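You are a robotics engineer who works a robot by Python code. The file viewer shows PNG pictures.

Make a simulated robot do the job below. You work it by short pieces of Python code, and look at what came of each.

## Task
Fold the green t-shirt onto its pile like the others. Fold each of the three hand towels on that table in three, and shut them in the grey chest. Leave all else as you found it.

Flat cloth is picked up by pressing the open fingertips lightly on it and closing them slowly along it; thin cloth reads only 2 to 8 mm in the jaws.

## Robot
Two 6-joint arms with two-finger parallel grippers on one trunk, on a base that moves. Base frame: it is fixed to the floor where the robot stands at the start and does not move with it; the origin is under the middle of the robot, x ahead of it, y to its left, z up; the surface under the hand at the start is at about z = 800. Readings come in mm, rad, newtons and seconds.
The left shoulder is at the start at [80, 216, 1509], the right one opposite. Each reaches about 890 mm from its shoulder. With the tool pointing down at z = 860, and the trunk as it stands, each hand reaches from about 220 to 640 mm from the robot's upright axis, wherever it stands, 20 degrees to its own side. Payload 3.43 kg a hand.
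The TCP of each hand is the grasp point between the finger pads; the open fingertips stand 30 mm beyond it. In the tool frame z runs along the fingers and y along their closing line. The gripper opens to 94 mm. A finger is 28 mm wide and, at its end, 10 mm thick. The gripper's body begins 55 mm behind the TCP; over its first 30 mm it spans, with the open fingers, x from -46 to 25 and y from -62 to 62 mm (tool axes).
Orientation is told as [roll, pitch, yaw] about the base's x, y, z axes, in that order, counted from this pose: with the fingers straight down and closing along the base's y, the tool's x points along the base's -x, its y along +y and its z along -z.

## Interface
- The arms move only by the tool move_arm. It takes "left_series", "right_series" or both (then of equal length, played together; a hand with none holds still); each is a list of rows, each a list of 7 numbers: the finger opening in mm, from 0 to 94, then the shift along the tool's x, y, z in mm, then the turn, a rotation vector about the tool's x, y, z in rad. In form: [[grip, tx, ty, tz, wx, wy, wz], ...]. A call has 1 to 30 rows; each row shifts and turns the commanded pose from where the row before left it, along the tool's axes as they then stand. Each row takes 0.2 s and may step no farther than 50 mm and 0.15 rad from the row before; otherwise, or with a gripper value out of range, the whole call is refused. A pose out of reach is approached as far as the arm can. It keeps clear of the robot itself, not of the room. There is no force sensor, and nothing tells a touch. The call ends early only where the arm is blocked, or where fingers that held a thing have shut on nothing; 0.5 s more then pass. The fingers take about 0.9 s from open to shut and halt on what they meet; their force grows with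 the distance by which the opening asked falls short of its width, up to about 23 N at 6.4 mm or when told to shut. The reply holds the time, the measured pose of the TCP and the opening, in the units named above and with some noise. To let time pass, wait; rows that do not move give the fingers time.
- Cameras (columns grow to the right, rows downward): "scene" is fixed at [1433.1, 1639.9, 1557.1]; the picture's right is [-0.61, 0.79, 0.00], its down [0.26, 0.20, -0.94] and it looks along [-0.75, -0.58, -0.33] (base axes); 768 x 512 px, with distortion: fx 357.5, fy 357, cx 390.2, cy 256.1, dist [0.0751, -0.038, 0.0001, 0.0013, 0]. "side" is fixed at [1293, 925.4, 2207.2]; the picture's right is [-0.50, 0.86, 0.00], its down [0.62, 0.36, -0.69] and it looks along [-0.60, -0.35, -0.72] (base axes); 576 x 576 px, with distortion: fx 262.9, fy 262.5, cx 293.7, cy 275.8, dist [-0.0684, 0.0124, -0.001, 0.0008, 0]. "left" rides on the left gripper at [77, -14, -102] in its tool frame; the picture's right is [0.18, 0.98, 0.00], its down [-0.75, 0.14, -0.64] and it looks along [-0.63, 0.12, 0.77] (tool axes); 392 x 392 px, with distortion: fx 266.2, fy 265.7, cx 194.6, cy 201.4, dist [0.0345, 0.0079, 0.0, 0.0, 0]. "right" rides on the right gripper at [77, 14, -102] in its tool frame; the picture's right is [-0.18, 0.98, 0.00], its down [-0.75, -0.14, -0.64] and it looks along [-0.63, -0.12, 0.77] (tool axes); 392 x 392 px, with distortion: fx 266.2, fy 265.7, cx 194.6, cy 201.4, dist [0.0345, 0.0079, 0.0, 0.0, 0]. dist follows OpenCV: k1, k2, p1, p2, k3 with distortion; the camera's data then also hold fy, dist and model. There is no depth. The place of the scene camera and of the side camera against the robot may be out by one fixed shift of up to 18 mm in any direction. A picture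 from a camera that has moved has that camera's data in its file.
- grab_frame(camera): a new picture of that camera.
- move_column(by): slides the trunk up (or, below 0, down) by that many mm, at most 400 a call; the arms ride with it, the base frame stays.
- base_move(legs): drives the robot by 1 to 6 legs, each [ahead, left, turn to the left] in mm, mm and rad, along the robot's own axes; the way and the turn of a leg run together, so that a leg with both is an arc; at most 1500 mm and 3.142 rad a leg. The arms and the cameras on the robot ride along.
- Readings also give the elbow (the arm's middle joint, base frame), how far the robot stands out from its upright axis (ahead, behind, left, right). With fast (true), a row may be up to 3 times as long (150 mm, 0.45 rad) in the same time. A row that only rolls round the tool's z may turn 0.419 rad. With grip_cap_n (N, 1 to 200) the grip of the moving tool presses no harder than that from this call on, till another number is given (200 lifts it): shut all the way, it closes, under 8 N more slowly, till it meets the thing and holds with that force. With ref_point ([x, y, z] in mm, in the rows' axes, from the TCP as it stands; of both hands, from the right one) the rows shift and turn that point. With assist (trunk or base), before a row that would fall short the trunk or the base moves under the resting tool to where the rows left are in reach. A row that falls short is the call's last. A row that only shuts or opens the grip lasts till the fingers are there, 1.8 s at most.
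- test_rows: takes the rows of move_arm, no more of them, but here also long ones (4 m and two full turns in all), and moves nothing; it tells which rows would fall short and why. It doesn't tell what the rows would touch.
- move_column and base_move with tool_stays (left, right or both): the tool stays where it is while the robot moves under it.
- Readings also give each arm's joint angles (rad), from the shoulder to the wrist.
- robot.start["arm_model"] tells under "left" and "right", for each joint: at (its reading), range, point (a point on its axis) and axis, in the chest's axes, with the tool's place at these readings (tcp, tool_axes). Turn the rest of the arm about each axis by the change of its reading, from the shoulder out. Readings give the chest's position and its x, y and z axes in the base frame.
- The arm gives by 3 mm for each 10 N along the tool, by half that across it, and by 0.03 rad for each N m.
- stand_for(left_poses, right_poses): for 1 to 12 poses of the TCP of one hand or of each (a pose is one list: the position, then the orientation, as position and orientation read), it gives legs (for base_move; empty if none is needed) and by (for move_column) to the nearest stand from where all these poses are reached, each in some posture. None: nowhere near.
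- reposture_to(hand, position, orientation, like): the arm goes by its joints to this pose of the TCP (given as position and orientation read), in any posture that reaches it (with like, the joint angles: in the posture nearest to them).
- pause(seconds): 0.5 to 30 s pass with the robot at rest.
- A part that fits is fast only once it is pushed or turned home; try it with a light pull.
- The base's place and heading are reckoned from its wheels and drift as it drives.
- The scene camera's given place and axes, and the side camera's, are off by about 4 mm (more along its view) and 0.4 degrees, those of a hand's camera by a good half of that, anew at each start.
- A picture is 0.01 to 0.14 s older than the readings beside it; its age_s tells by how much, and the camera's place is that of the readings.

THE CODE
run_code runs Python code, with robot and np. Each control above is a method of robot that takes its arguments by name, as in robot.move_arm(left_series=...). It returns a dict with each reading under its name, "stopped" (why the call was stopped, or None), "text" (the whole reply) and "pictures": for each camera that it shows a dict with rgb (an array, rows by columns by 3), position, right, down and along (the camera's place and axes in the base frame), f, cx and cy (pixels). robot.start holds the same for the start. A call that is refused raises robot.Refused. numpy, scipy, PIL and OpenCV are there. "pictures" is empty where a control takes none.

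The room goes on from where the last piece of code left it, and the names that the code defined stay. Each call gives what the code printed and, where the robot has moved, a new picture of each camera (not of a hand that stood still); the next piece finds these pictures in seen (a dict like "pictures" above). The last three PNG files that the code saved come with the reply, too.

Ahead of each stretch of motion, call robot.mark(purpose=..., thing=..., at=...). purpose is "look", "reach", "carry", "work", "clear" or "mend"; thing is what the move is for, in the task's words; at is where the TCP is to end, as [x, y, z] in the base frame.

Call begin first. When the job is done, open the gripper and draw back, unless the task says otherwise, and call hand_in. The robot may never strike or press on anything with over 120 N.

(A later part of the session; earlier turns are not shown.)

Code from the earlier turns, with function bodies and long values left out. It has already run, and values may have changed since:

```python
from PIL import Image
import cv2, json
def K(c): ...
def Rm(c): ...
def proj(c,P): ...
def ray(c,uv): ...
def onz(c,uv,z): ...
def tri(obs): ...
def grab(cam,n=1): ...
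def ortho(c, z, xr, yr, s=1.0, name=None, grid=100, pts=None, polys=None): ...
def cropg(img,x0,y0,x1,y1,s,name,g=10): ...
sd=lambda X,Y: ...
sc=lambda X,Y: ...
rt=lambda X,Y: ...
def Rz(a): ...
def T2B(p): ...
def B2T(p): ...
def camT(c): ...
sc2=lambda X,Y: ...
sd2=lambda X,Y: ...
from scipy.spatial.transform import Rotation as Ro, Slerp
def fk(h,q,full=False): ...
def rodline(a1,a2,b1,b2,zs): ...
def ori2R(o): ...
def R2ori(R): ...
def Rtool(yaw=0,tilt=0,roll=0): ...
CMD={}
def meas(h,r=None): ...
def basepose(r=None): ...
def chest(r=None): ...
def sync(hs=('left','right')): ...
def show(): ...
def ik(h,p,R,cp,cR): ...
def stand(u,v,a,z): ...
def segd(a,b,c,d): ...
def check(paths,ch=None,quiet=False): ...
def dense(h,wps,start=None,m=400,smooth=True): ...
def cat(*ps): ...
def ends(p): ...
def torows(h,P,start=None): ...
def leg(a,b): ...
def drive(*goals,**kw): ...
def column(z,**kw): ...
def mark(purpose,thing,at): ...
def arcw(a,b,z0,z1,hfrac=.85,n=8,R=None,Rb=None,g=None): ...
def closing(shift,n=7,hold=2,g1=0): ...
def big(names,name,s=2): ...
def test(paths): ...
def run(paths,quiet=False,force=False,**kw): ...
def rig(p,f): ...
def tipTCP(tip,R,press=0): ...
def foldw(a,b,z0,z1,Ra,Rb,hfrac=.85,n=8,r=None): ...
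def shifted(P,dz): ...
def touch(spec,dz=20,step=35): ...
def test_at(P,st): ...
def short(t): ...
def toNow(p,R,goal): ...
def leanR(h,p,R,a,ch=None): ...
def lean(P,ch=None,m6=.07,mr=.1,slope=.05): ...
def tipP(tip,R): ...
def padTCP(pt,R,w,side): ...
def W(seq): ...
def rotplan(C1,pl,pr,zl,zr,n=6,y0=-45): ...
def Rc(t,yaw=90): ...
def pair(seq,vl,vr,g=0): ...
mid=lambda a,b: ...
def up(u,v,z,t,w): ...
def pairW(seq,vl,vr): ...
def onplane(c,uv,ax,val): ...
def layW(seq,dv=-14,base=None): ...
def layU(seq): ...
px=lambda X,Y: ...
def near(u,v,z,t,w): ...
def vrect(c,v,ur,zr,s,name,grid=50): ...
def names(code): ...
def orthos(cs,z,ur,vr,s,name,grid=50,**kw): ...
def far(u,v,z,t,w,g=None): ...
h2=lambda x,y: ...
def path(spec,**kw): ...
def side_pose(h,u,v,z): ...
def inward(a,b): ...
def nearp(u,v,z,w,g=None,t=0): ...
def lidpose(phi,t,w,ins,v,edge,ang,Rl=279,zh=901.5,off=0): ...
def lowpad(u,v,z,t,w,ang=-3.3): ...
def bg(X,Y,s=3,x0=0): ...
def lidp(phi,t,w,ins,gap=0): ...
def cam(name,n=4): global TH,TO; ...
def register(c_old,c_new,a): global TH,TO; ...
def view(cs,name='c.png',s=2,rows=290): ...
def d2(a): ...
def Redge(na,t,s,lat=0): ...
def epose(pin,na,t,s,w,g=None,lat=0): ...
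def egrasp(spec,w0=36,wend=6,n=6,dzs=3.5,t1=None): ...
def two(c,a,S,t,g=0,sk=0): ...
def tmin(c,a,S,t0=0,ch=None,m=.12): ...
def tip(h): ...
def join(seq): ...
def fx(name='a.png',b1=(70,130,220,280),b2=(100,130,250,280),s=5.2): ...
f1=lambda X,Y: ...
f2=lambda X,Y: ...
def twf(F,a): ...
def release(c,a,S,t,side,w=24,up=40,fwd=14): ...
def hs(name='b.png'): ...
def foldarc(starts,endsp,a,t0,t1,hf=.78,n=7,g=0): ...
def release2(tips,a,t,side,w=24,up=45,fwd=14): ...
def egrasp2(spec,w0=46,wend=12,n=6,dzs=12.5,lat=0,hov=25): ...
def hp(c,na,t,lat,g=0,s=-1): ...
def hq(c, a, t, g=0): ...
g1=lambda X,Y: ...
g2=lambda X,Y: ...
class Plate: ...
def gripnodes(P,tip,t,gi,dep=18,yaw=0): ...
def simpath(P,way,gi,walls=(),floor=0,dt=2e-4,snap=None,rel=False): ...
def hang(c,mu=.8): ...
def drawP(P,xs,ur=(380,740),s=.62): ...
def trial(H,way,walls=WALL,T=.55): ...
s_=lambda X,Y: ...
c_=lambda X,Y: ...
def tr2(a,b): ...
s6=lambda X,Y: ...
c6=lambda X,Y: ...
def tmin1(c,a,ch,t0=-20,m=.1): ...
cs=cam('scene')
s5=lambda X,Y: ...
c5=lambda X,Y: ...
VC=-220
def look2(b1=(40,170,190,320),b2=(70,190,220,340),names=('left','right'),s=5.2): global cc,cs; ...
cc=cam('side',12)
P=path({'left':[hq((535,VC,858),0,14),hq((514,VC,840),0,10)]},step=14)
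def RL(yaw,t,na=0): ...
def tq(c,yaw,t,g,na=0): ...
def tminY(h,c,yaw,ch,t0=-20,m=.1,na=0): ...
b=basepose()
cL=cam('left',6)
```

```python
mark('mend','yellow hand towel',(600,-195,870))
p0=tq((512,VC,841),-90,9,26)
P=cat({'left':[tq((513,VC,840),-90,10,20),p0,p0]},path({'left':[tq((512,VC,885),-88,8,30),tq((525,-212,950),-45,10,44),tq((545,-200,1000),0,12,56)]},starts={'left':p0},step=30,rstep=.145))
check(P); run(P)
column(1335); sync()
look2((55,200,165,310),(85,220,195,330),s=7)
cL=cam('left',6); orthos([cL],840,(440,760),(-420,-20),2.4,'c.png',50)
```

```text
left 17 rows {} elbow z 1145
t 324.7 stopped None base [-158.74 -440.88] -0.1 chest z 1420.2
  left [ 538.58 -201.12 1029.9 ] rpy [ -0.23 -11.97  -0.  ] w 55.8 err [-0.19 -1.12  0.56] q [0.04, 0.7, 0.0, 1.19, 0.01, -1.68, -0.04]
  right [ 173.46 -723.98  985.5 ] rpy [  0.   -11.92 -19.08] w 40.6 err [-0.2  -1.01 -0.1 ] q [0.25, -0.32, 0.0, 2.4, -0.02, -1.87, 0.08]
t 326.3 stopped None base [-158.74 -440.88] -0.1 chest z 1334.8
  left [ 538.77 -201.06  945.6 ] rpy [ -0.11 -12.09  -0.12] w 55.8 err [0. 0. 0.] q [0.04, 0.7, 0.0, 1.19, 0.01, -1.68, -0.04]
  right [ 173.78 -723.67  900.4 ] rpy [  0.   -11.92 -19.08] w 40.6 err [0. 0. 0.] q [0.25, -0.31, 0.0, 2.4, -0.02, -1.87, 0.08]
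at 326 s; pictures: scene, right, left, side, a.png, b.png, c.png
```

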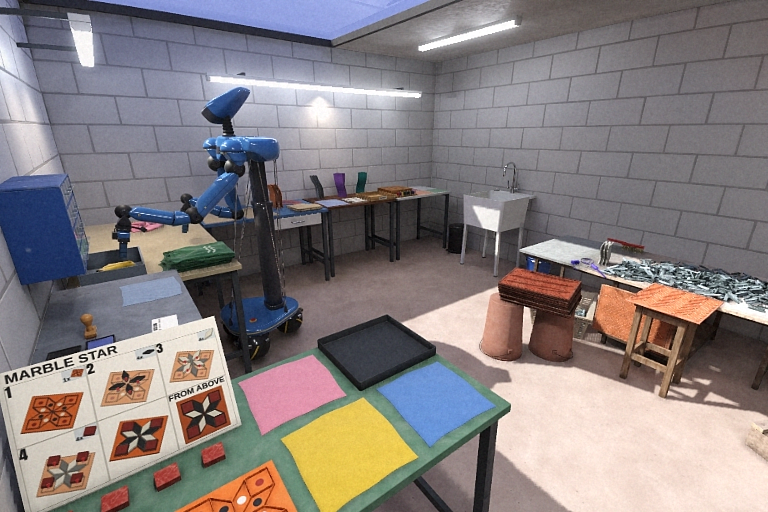

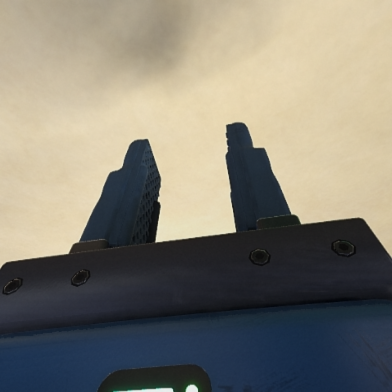

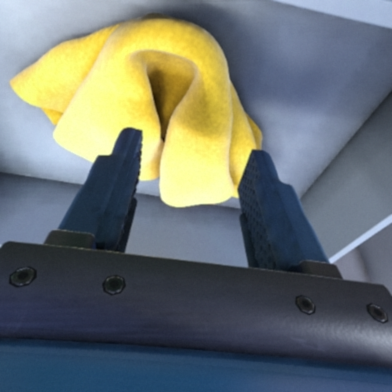

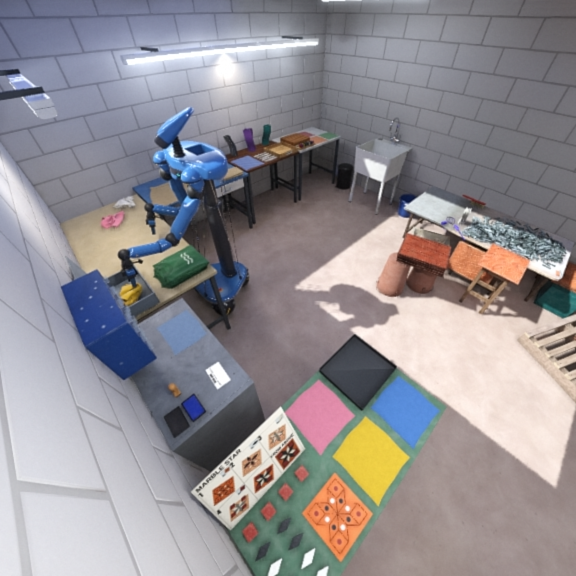

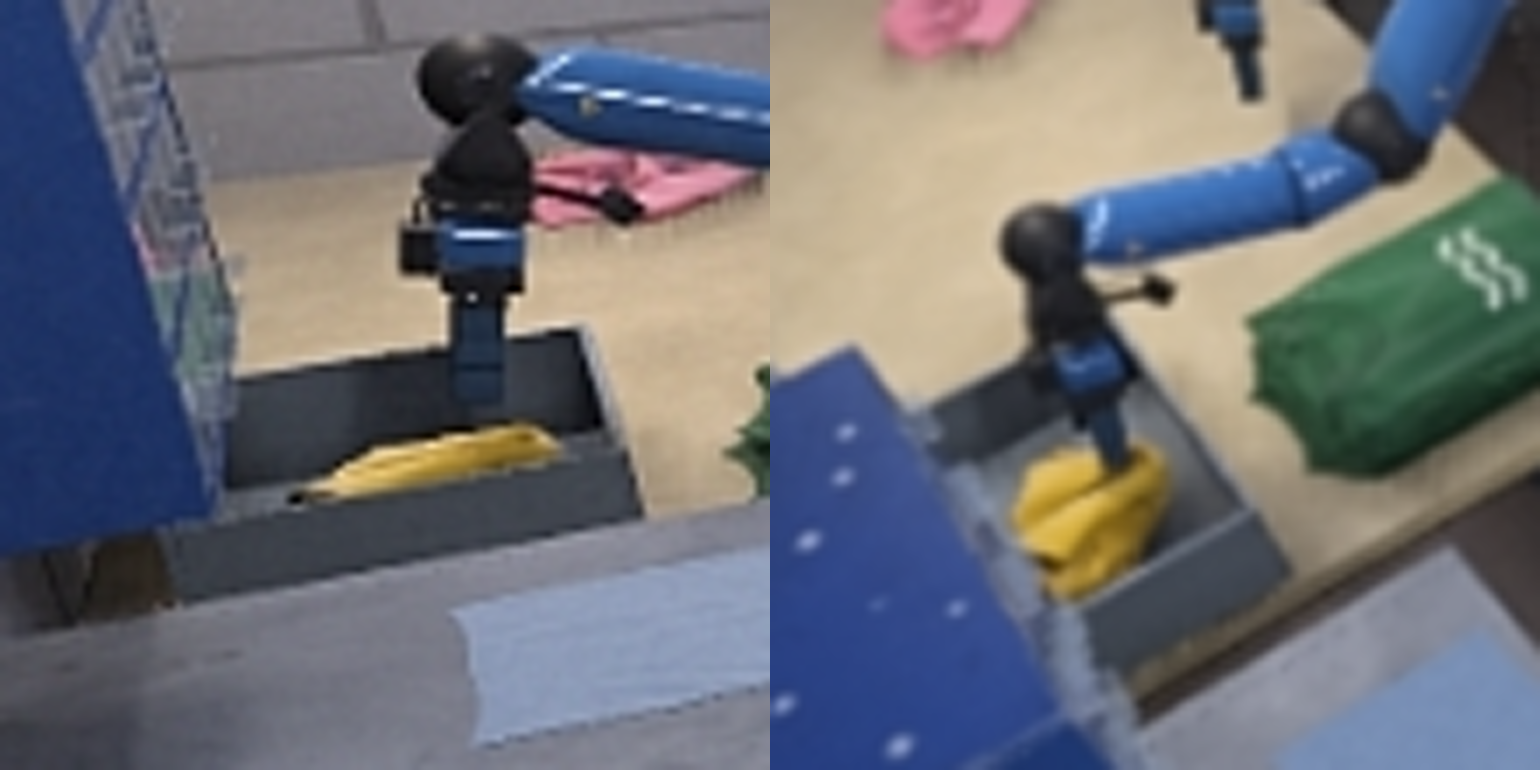

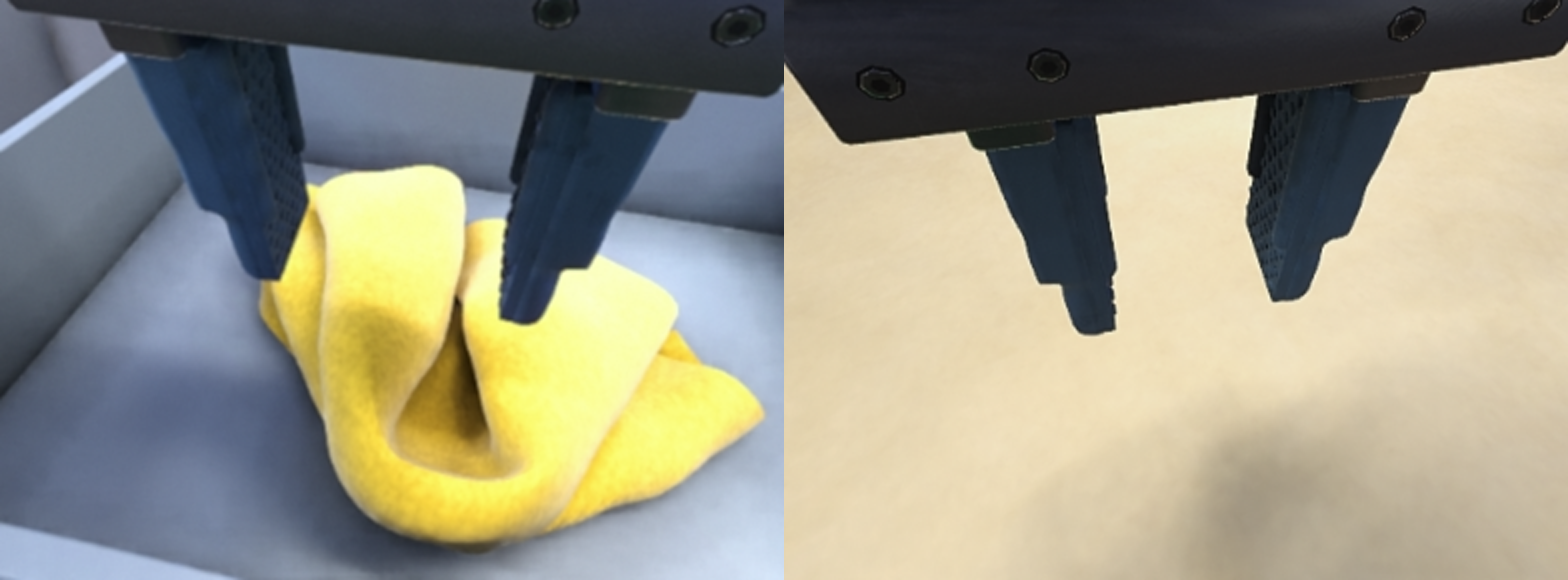

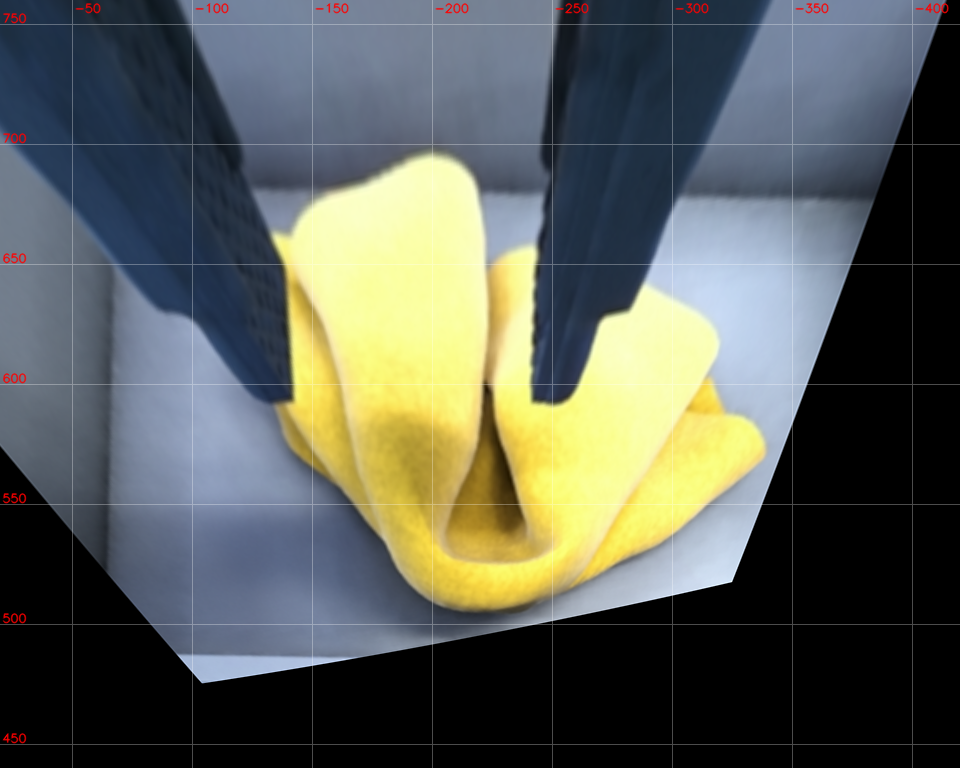

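```python
s7=lambda X,Y:(55+(X+.5)/7-.5,200+(Y+.5)/7-.5)
for X,Y in ((530,424),(440,436),(380,445),(300,492)):
    o,d=ray(cs,s7(X,Y)) if False else (None,None)
    a=onz(cs,s7(X,Y),800)[0]; p=np.array(cs['position']); print([ (p+(a-p)*(v-p[1])/(a[1]-p[1])).round() for v in (-185,-260)])
print(tminY('left',(590,-190,836),0,chest()))
P=path({'left':[tq((578,-191,886),0,17,62),tq((590,-191,852),0,18,62),tq((592,-191,837),0,18,62)]},step=18)
check(P); run(P)
big(['left'],'b.png',3)
```

```text
[array([ 510., -185.,  882.]), array([ 511., -260.,  860.])]
[array([ 565., -185.,  884.]), array([ 567., -260.,  863.])]
[array([ 600., -185.,  885.]), array([ 604., -260.,  863.])]
[array([ 652., -185.,  859.]), array([ 657., -260.,  837.])]
14
left 7 rows {'reach': (0.25, 6)} elbow z 1084
t 328.2 stopped None base [-158.74 -440.88] -0.1 chest z 1334.9
  left [ 582.47 -191.31  866.2 ] rpy [  0.   -17.82   0.28] w 62.0 err [-0.26 -0.31  0.67] q [0.05, 0.79, 0.0, 0.76, 0.02, -1.24, -0.05]
  right [ 173.01 -724.23  900.5 ] rpy [  0.11 -11.92 -19.08] w 40.6 err [-0.77 -0.56  0.1 ] q [0.25, -0.32, 0.0, 2.4, -0.02, -1.87, 0.08]
at 328 s; pictures: scene, left, side, b.png
```

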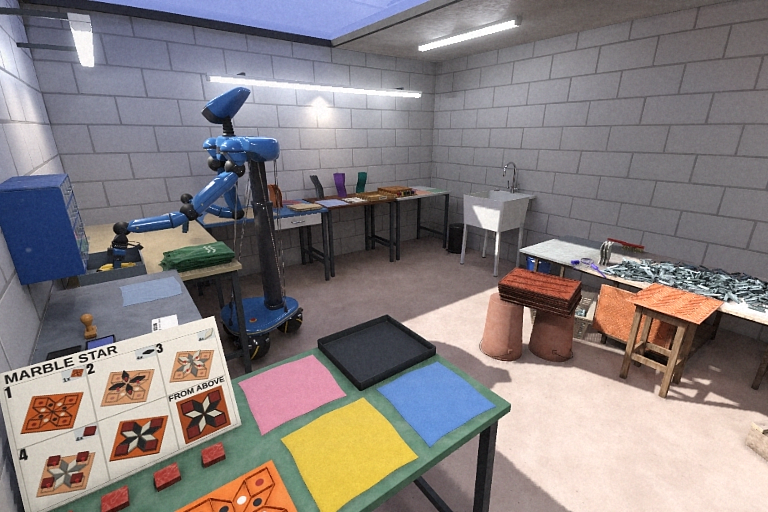

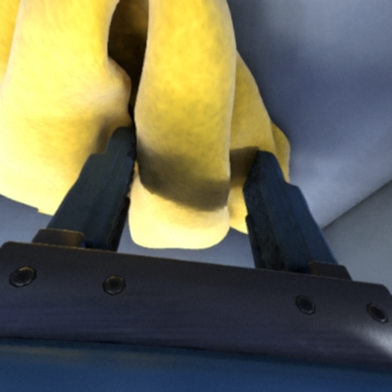

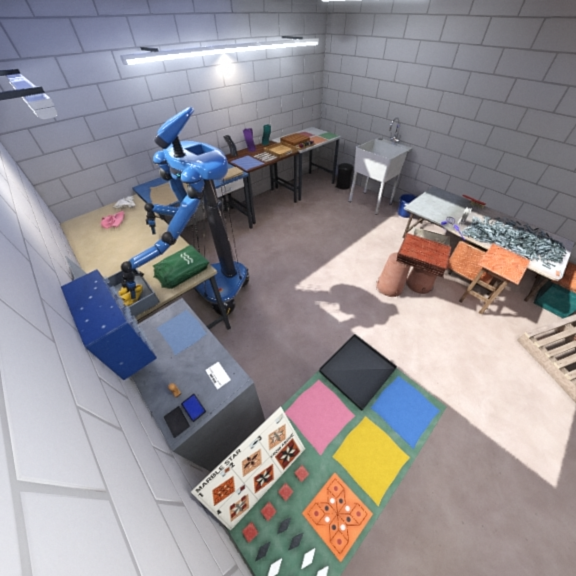

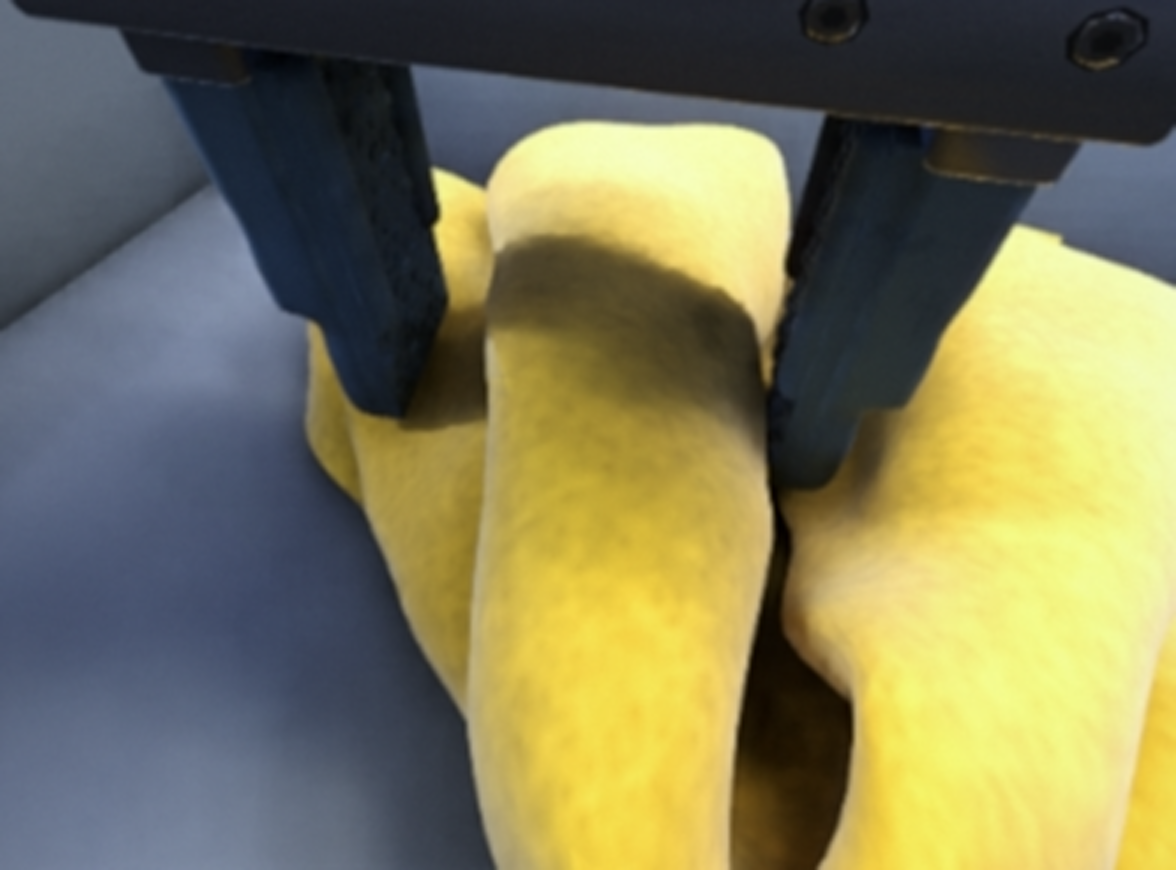

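```python
P={'left':[tq((592,-189,839),0,18,48),tq((592,-186,841),0,18,32),tq((592,-185,841),0,18,16),tq((592,-185,841),0,18,0),tq((592,-185,841),0,18,0),tq((592,-185,841),0,18,0)]}
run(P)
P=path({'left':[tq((580,-175,875),8,16,0),tq((555,-155,905),35,12,0),tq((532,-135,895),62,8,0)]},step=20,rstep=.14)
check(P); run(P)
look2((55,200,165,310),(85,220,195,330),s=7)
```

```text
t 331.1 stopped None base [-158.74 -440.88] -0.1 chest z 1334.8
  left [ 582.53 -184.58  868.5 ] rpy [  0.17 -18.11  -0.18] w 12.9 err [-0.2   0.42 -1.03] q [0.06, 0.78, 0.0, 0.78, 0.02, -1.25, -0.07]
  right [ 173.36 -724.01  900.4 ] rpy [  0.   -11.92 -19.08] w 40.6 err [-0.42 -0.34  0.  ] q [0.25, -0.32, 0.0, 2.4, -0.02, -1.87, 0.08]
left 10 rows {} elbow z 1088
t 333.5 stopped None base [-158.74 -440.88] -0.1 chest z 1334.8
  left [ 527.35 -134.69  924.2 ] rpy [-6.99 -4.01 62.62] w 12.5 err [-0.48  0.31 -0.51] q [0.15, 0.72, 0.0, 1.09, 0.02, -1.68, 0.94]
  right [ 173.46 -723.98  900.3 ] rpy [  0.   -11.92 -19.08] w 40.6 err [-0.32 -0.31 -0.1 ] q [0.25, -0.32, 0.0, 2.4, -0.02, -1.87, 0.08]
at 334 s; pictures: scene, left, side, a.png, b.png
```

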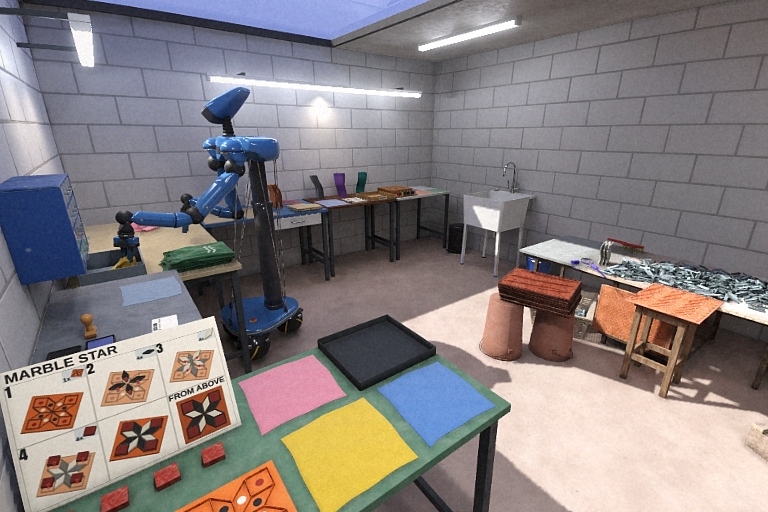

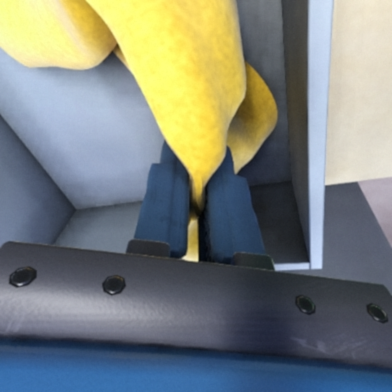

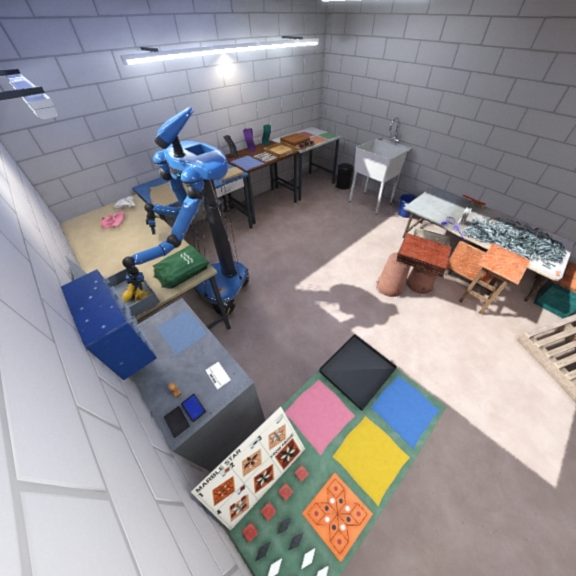

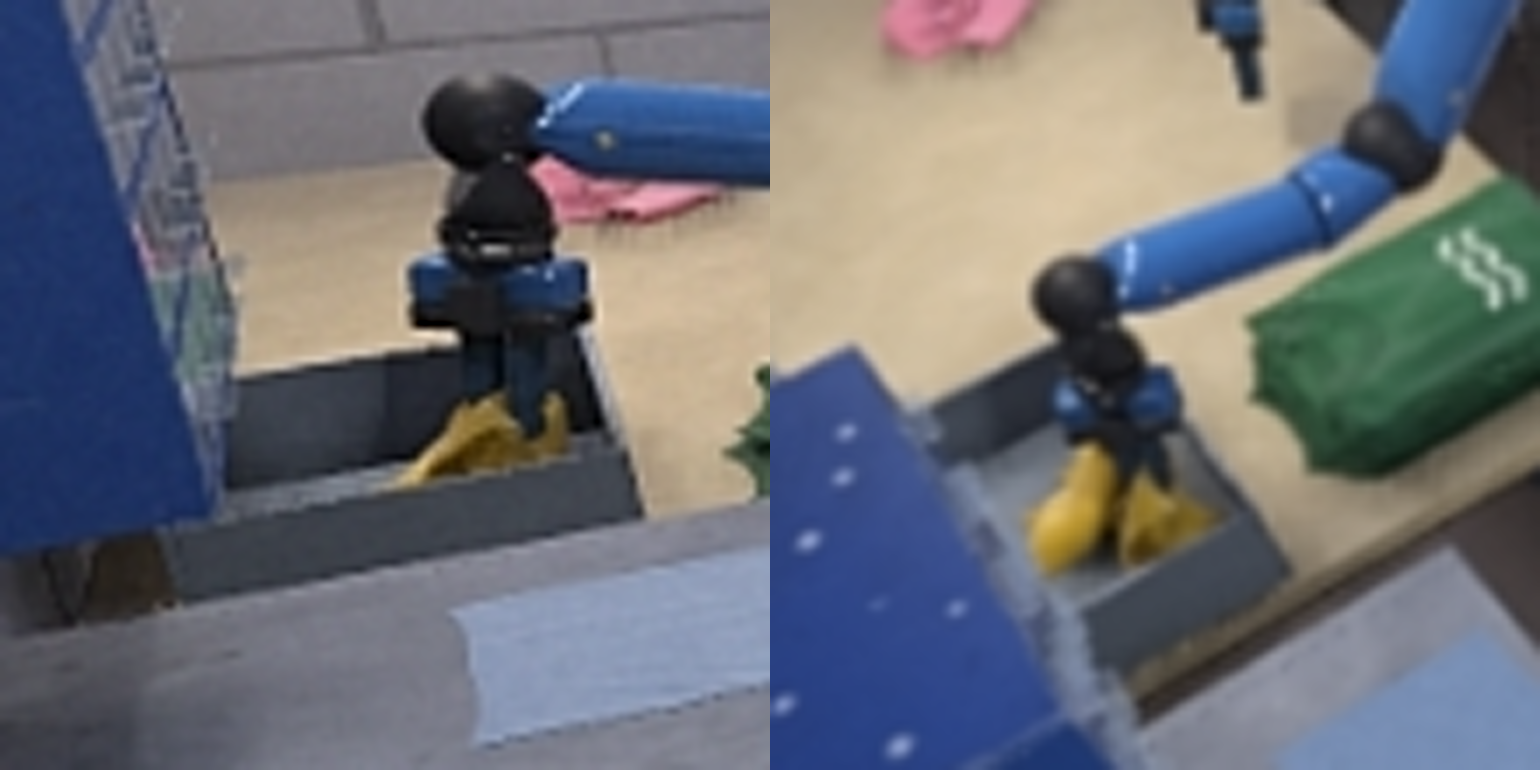

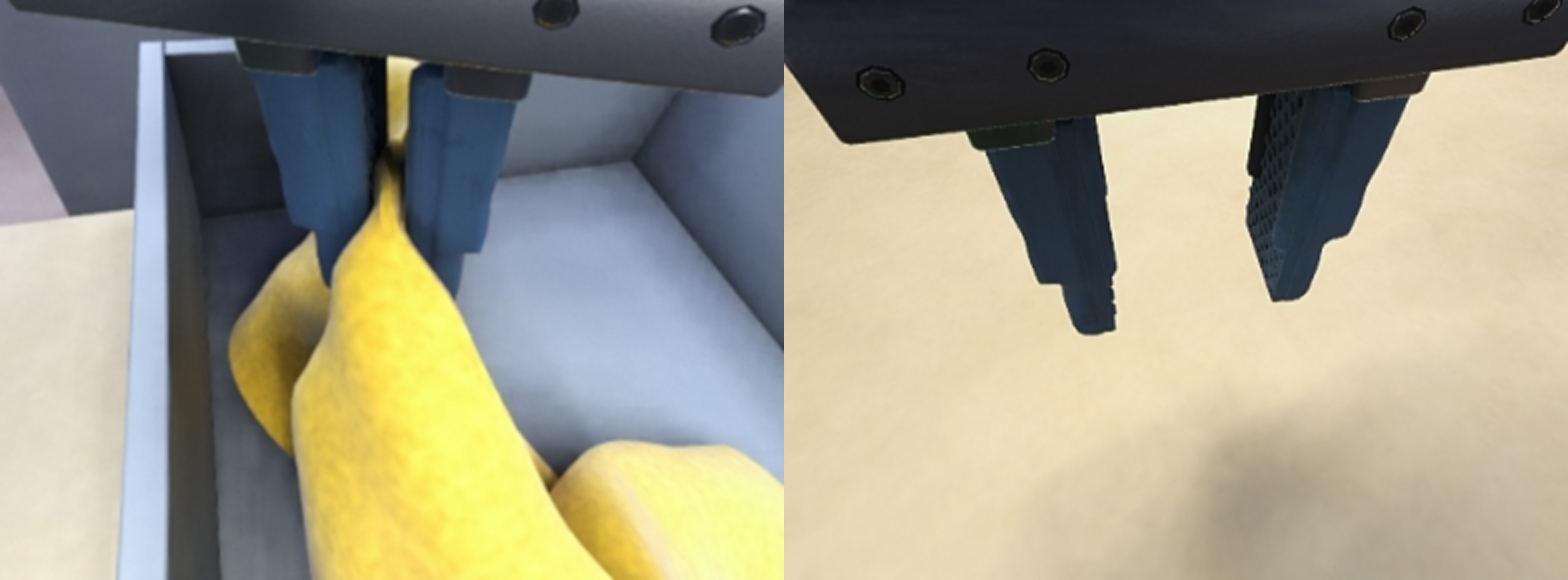

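```python
P=path({'left':[tq((545,-140,950),68,6,0),tq((560,-160,1020),75,8,0)]},step=25,rstep=.14)
check(P); run(P)
column(1440); sync()
look2((50,180,180,310),(80,200,210,330),s=6)
```

```text
left 7 rows {'q6': (0.11, 6)} elbow z 1093
t 335.4 stopped None base [-158.74 -440.88] -0.1 chest z 1334.8
  left [ 555.49 -159.72 1049.7 ] rpy [-7.62 -1.89 75.28] w 12.2 err [-0.34  0.28 -0.01] q [0.11, 0.91, 0.0, 1.13, 0.02, -1.9, 1.21]
  right [ 173.46 -723.98  900.3 ] rpy [  0.   -11.92 -19.08] w 40.6 err [-0.32 -0.31 -0.1 ] q [0.25, -0.32, 0.0, 2.4, -0.02, -1.87, 0.08]
t 337.2 stopped None base [-158.74 -440.88] -0.1 chest z 1440.0
  left [ 555.35 -160.61 1153.3 ] rpy [-7.51 -1.89 75.22] w 12.2 err [0. 0. 0.] q [0.1, 0.91, 0.0, 1.13, 0.02, -1.9, 1.21]
  right [ 173.81 -723.77 1004.5 ] rpy [  0.   -11.92 -19.08] w 40.6 err [0. 0. 0.] q [0.25, -0.32, 0.0, 2.39, -0.02, -1.87, 0.08]
at 338 s; pictures: scene, right, left, side, a.png, b.png
```

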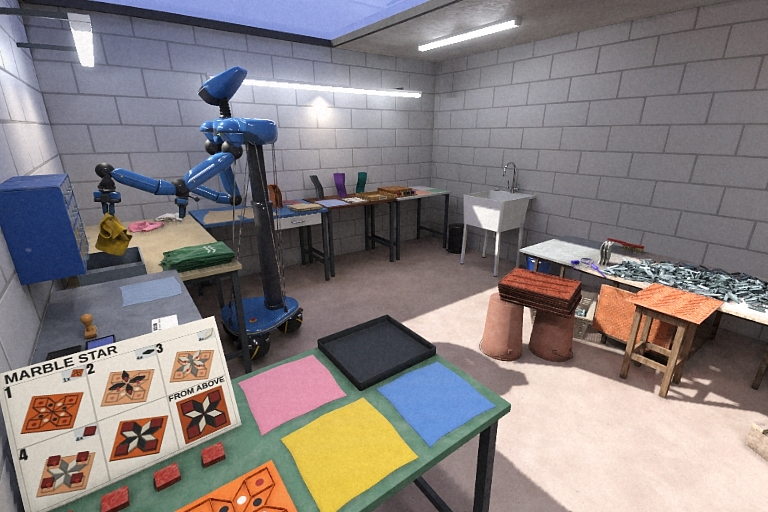

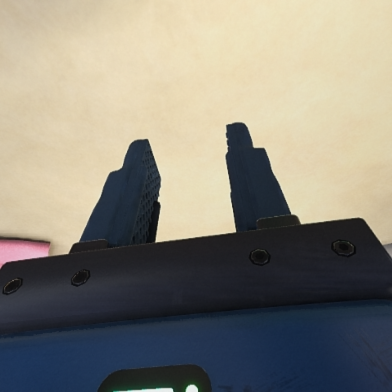

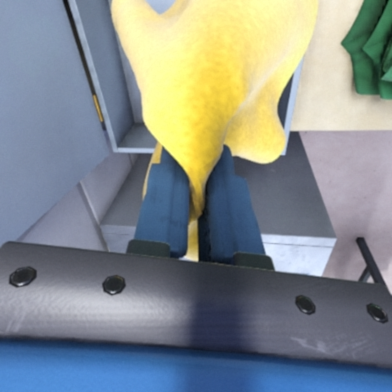

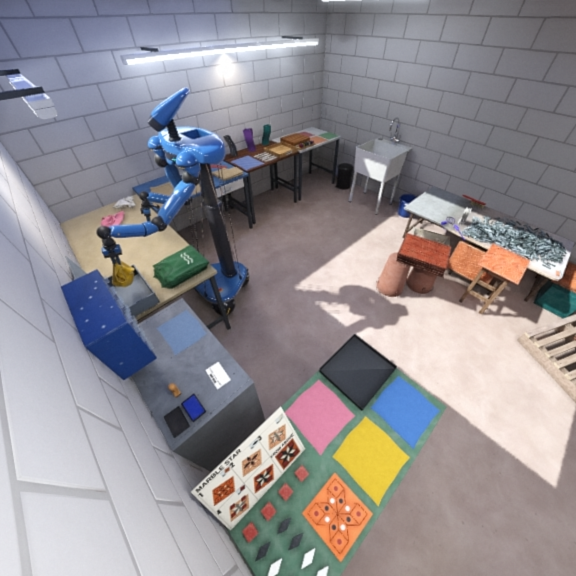

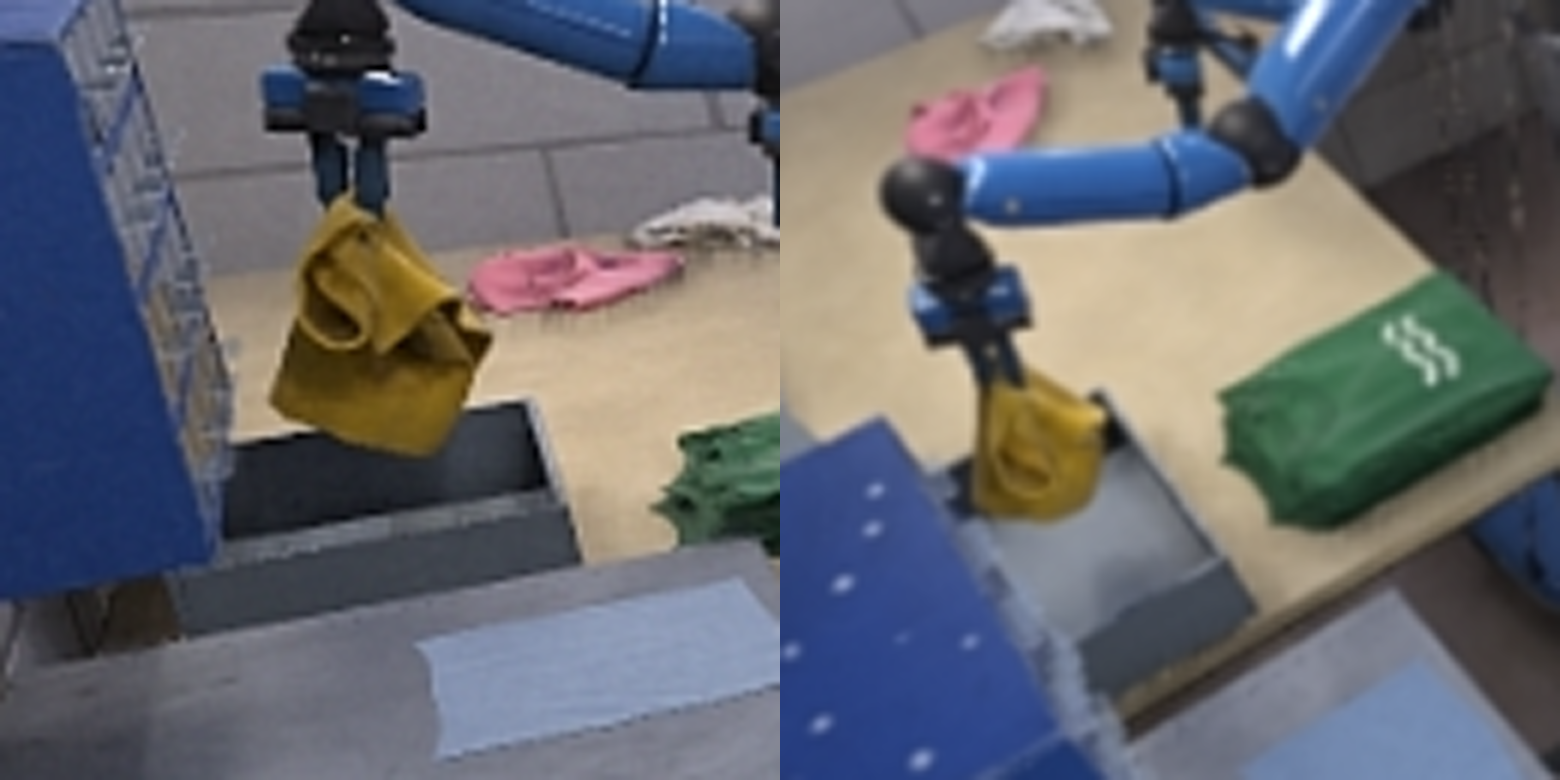

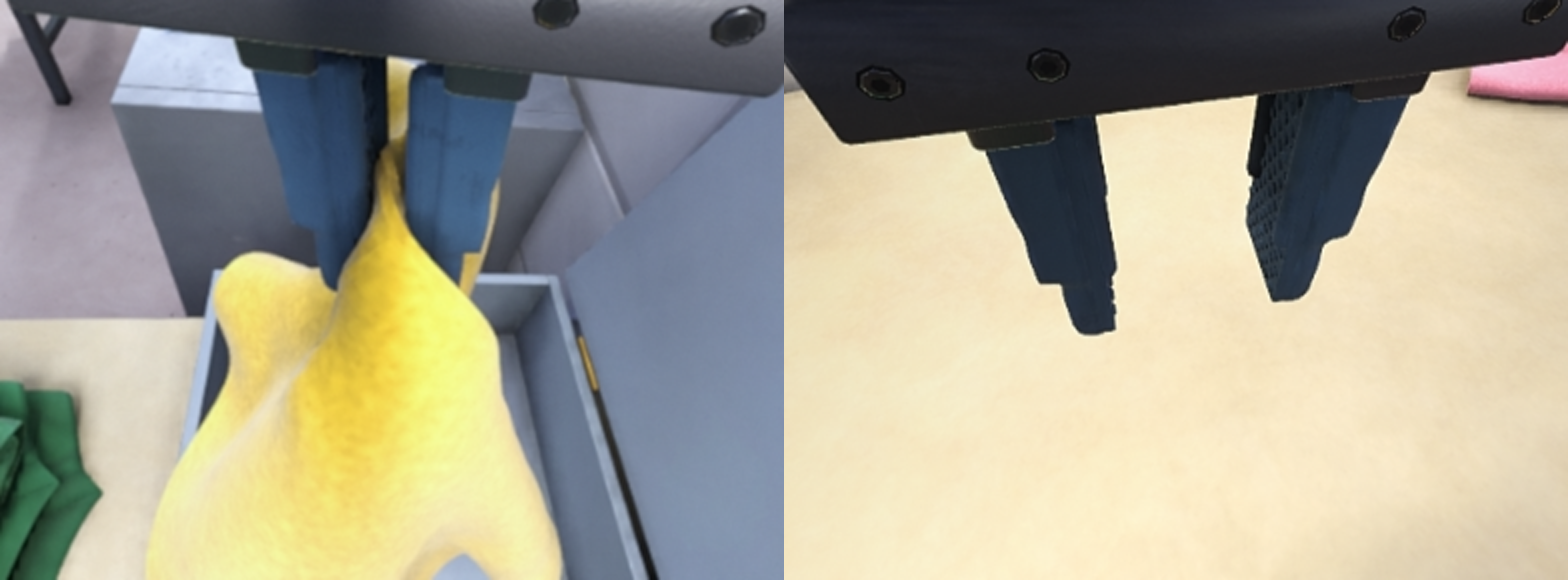

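```python
cs=cam('scene',16); cc=cam('side',16)
fx('a.png',(88,205,140,262),(102,245,154,302),15)
```

```text
at 338 s; pictures: a.png
```

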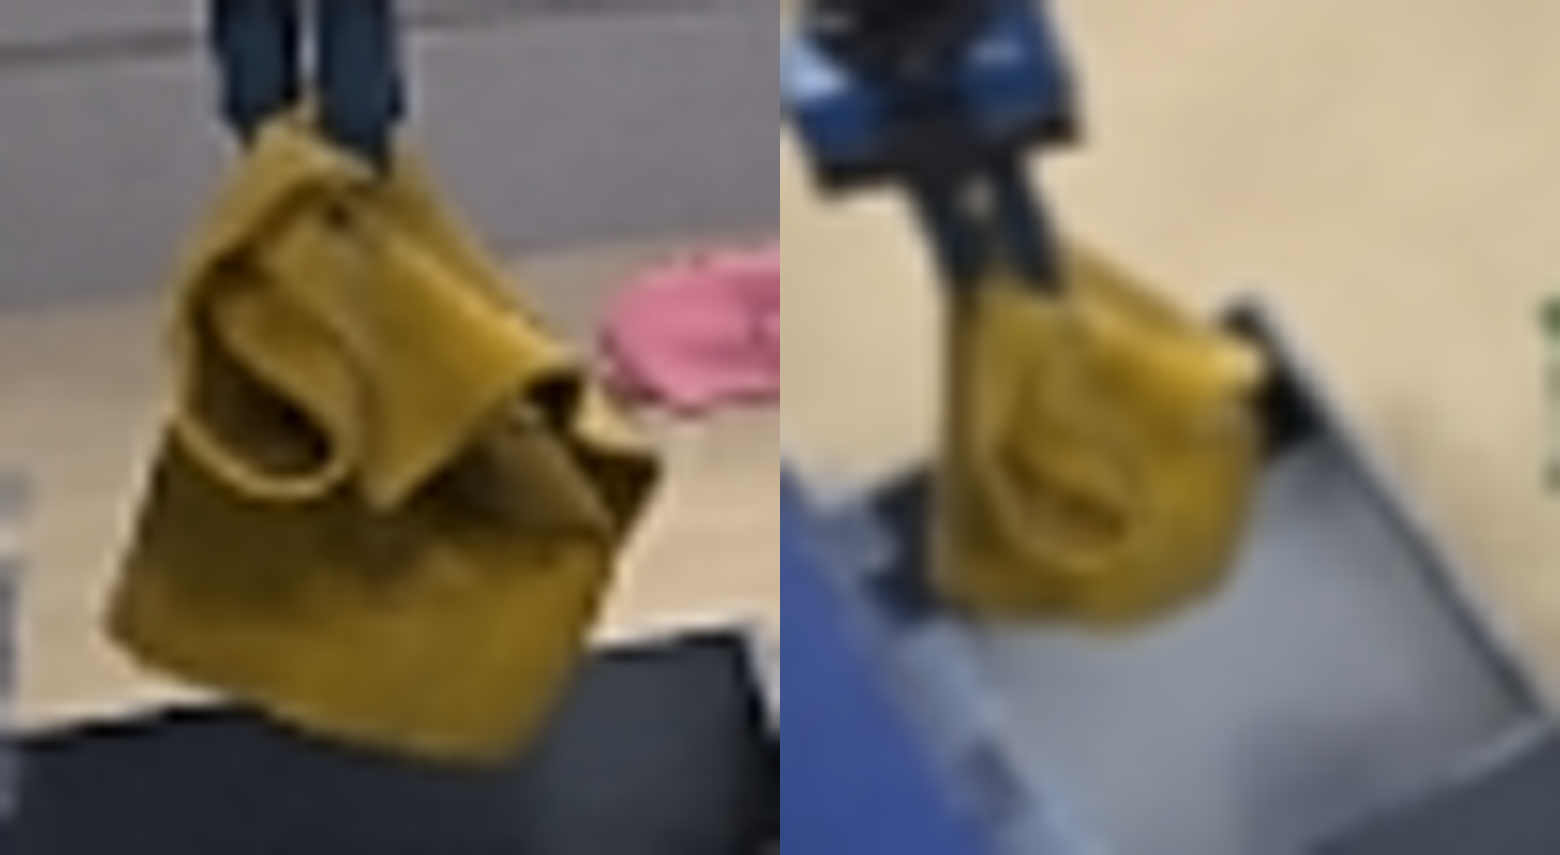

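```python
s15=lambda X,Y:(88+(X+.5)/15-.5,205+(Y+.5)/15-.5); c15=lambda X,Y:(102+(X-780+.5)/15-.5,245+(Y+.5)/15-.5)
print('tip',CMD['left'][0]+30*CMD['left'][1][:,2])
for n_,a,b_ in (('far bottom',(108,630),(935,585)),('near bottom',(515,762),(1195,610)),('near bottom2',(515,762),(1120,635)),('flap edge',(580,372),(1258,375)),('loop',(290,497),(1080,570)),('grip',(305,110),(980,200)),('side',(660,465),(1255,470))):
    print(n_,tr2(s15(*a),c15(*b_)))
ch=chest()
for c in ((520,-350,1130),(470,-550,1110),(400,-700,1010),(370,-690,985),(360,-600,900),(360,-490,830)):
    print(c,[tminY('left',c,75,ch,na=na) for na in (0,-30)])
```

```text
tip [ 559.39 -160.66 1123.57]
far bottom (array([ 635.77, -198.18,  980.37]), [1.8306558651443017, 1.8306558651441207])
near bottom (array([ 546.62, -180.69,  916.72]), [6.920034153647591, 6.920034153647612])
near bottom2 (array([ 562.4 , -194.05,  913.22]), [22.463835716241604, 22.463835716241512])
flap edge (array([ 489.2 , -107.77, 1068.78]), [5.379231808780931, 5.379231808780979])
loop (array([ 579.15,  -77.82, 1045.33]), [2.3312519571239028, 2.331251957123836])
grip (array([ 542.77, -183.37, 1152.65]), [6.431279190738466, 6.431279190738339])
side (array([ 492.11,  -97.78, 1034.65]), [12.472085609816572, 12.472085609816435])
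(520, -350, 1130) [20, 20]
(470, -550, 1110) [-8, -6]
(400, -700, 1010) [12, 8]
(370, -690, 985) [4, 4]
(360, -600, 900) [-6, -4]
(360, -490, 830) [-12, -10]
at 338 s; pictures: none, as the robot has not moved
```

```python
mark('mend','yellow hand towel',(360,-480,868))
P=path({'left':[tq((545,-320,1133),75,17,0),tq((480,-550,1112),75,10,0),tq((405,-690,1045),77,12,0),tq((375,-700,995),80,8,0),tq((365,-640,935),82,4,0),tq((360,-560,878),84,2,0),tq((358,-485,842),85,0,0)]},step=34)
check(P); run(P)
look2((95,205,205,295),(100,215,210,305),s=7)
```

```text
left 28 rows {'reach': (0.13, 19), 'q6': (0.09, 1)} elbow z 1131
t 344.0 stopped None base [-158.74 -440.88] -0.1 chest z 1440.1
  left [ 359.81 -483.65  870.9 ] rpy [-0.17  0.   85.08] w 12.2 err [ 1.81  1.35 -1.1 ] q [-0.54, 0.46, 0.0, 1.05, -0.0, -1.51, 2.02]
  right [ 173.43 -723.89 1005.9 ] rpy [  0.   -11.92 -19.08] w 40.6 err [-0.38 -0.12  1.4 ] q [0.25, -0.32, 0.0, 2.4, -0.02, -1.87, 0.08]
at 344 s; pictures: scene, left, side, a.png, b.png
```

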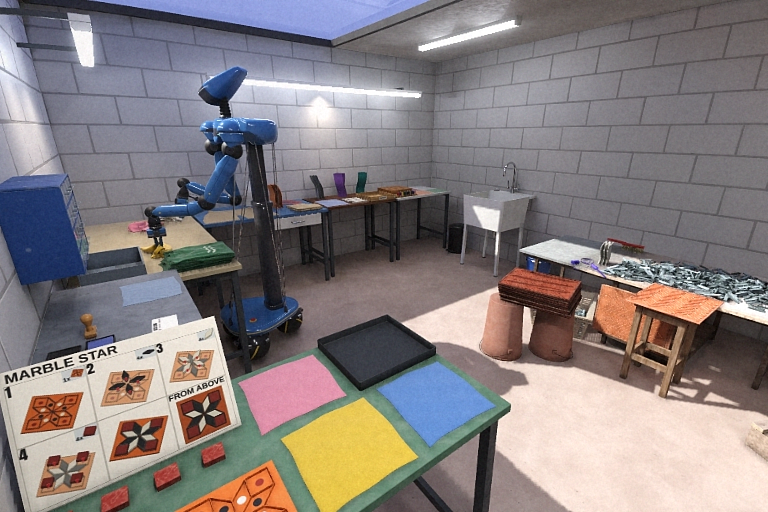

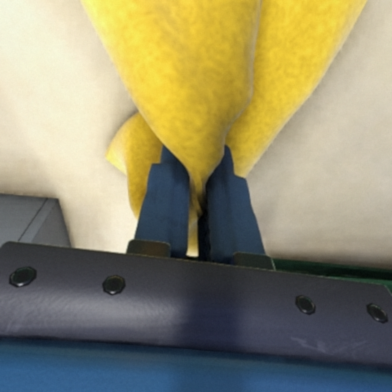

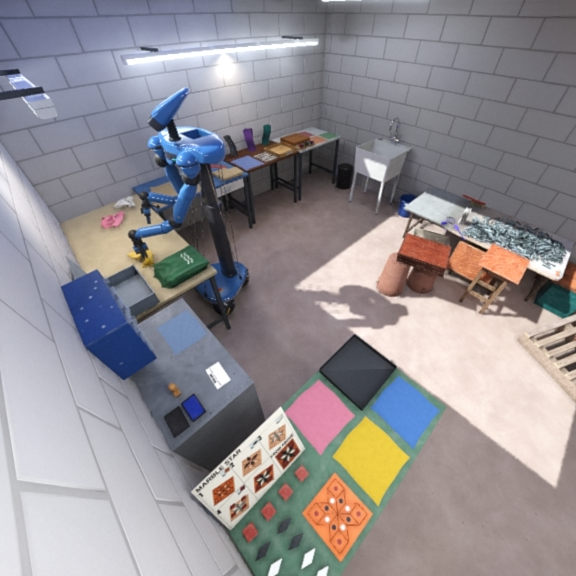

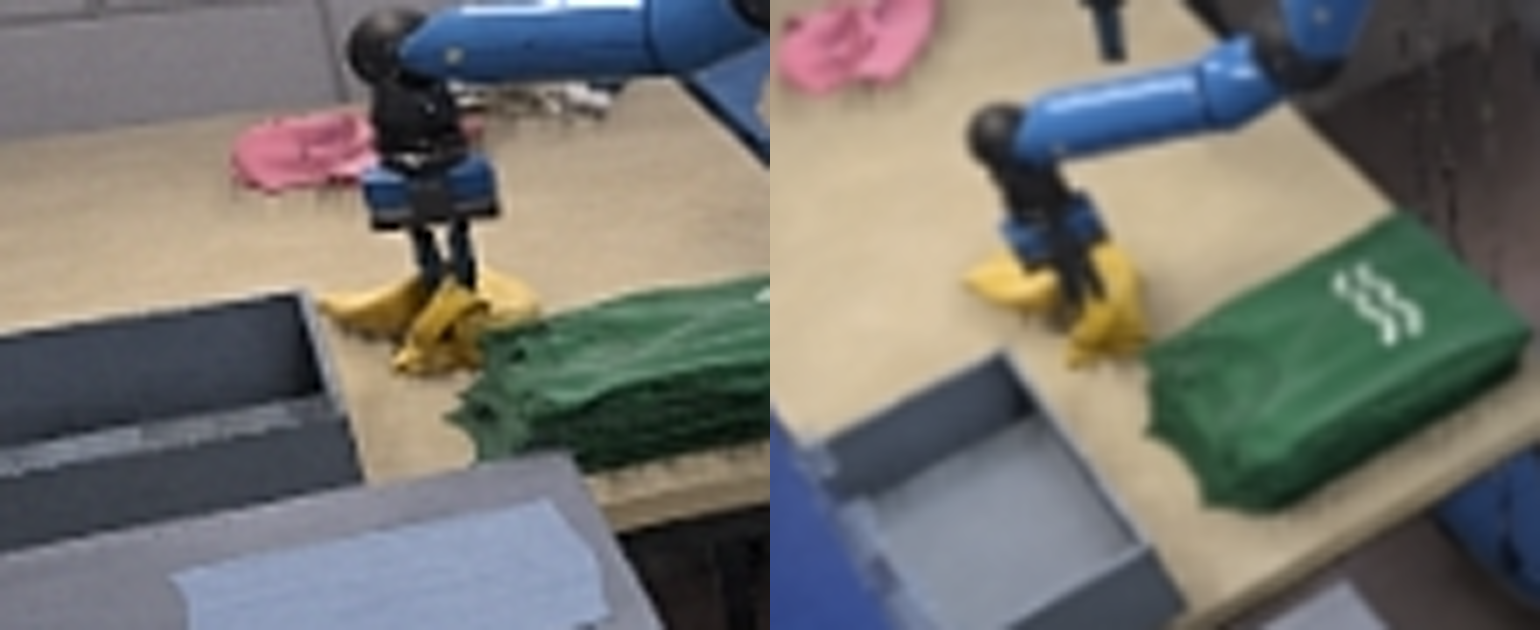

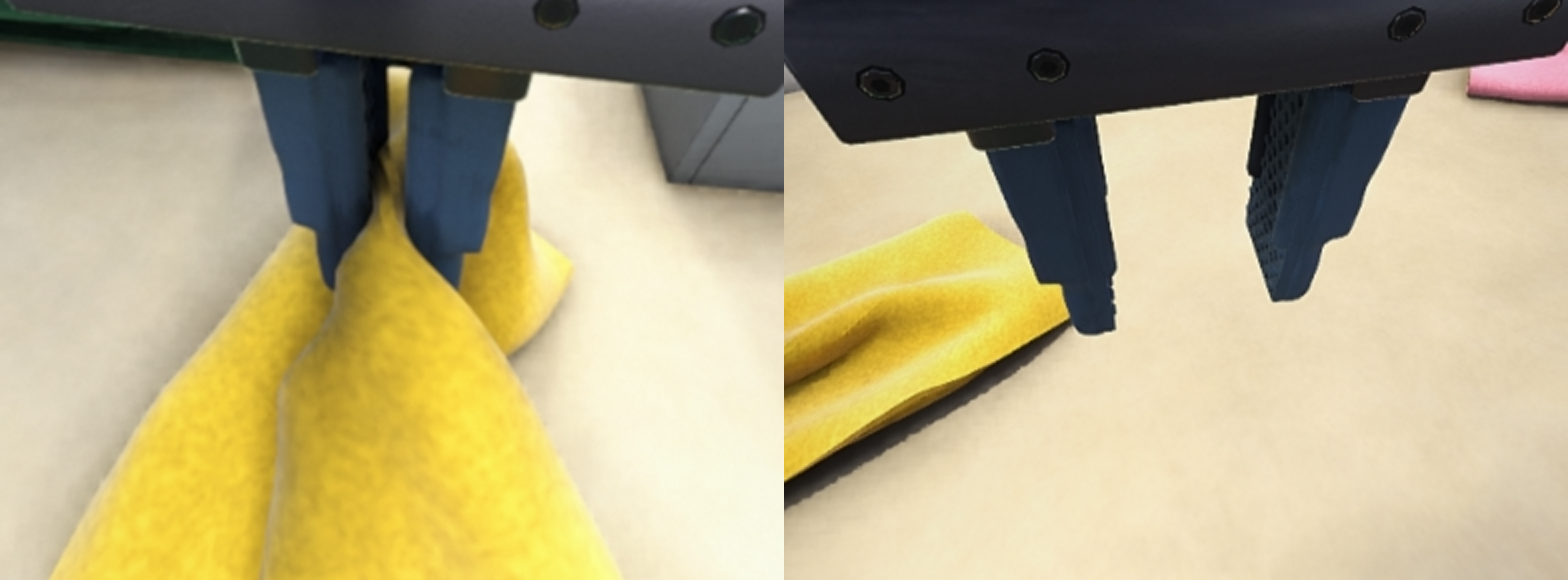

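```python
p0=tq((358,-485,843),85,0,44)
P=cat({'left':[tq((358,-485,842),85,0,24),p0,p0]},path({'left':[tq((358,-485,885),78,0,48),tq((345,-495,935),40,3,48),tq((330,-505,965),0,6,48)]},starts={'left':p0},step=30,rstep=.145))
check(P); run(P)
look2((95,205,205,295),(100,215,210,305),s=7)
cL=cam('left',6); cR=cam('right',6); orthos([cL,cR],815,(200,520),(-760,-380),2,'c.png',50)
```

```text
left 15 rows {'q6': (0.14, 14)} elbow z 1116
t 352.3 stopped None base [-158.74 -440.88] -0.1 chest z 1440.1
  left [ 328.05 -504.18  993.8 ] rpy [ 0.   -6.07  0.11] w 48.2 err [ 1.18  0.82 -1.04] q [-0.63, 0.37, 0.0, 1.57, -0.06, -1.86, 0.61]
  right [ 173.49 -724.08 1005.8 ] rpy [  0.   -11.92 -19.08] w 40.6 err [-0.32 -0.31  1.3 ] q [0.25, -0.32, 0.0, 2.4, -0.02, -1.87, 0.08]
at 352 s; pictures: scene, left, side, a.png, b.png, c.png
```

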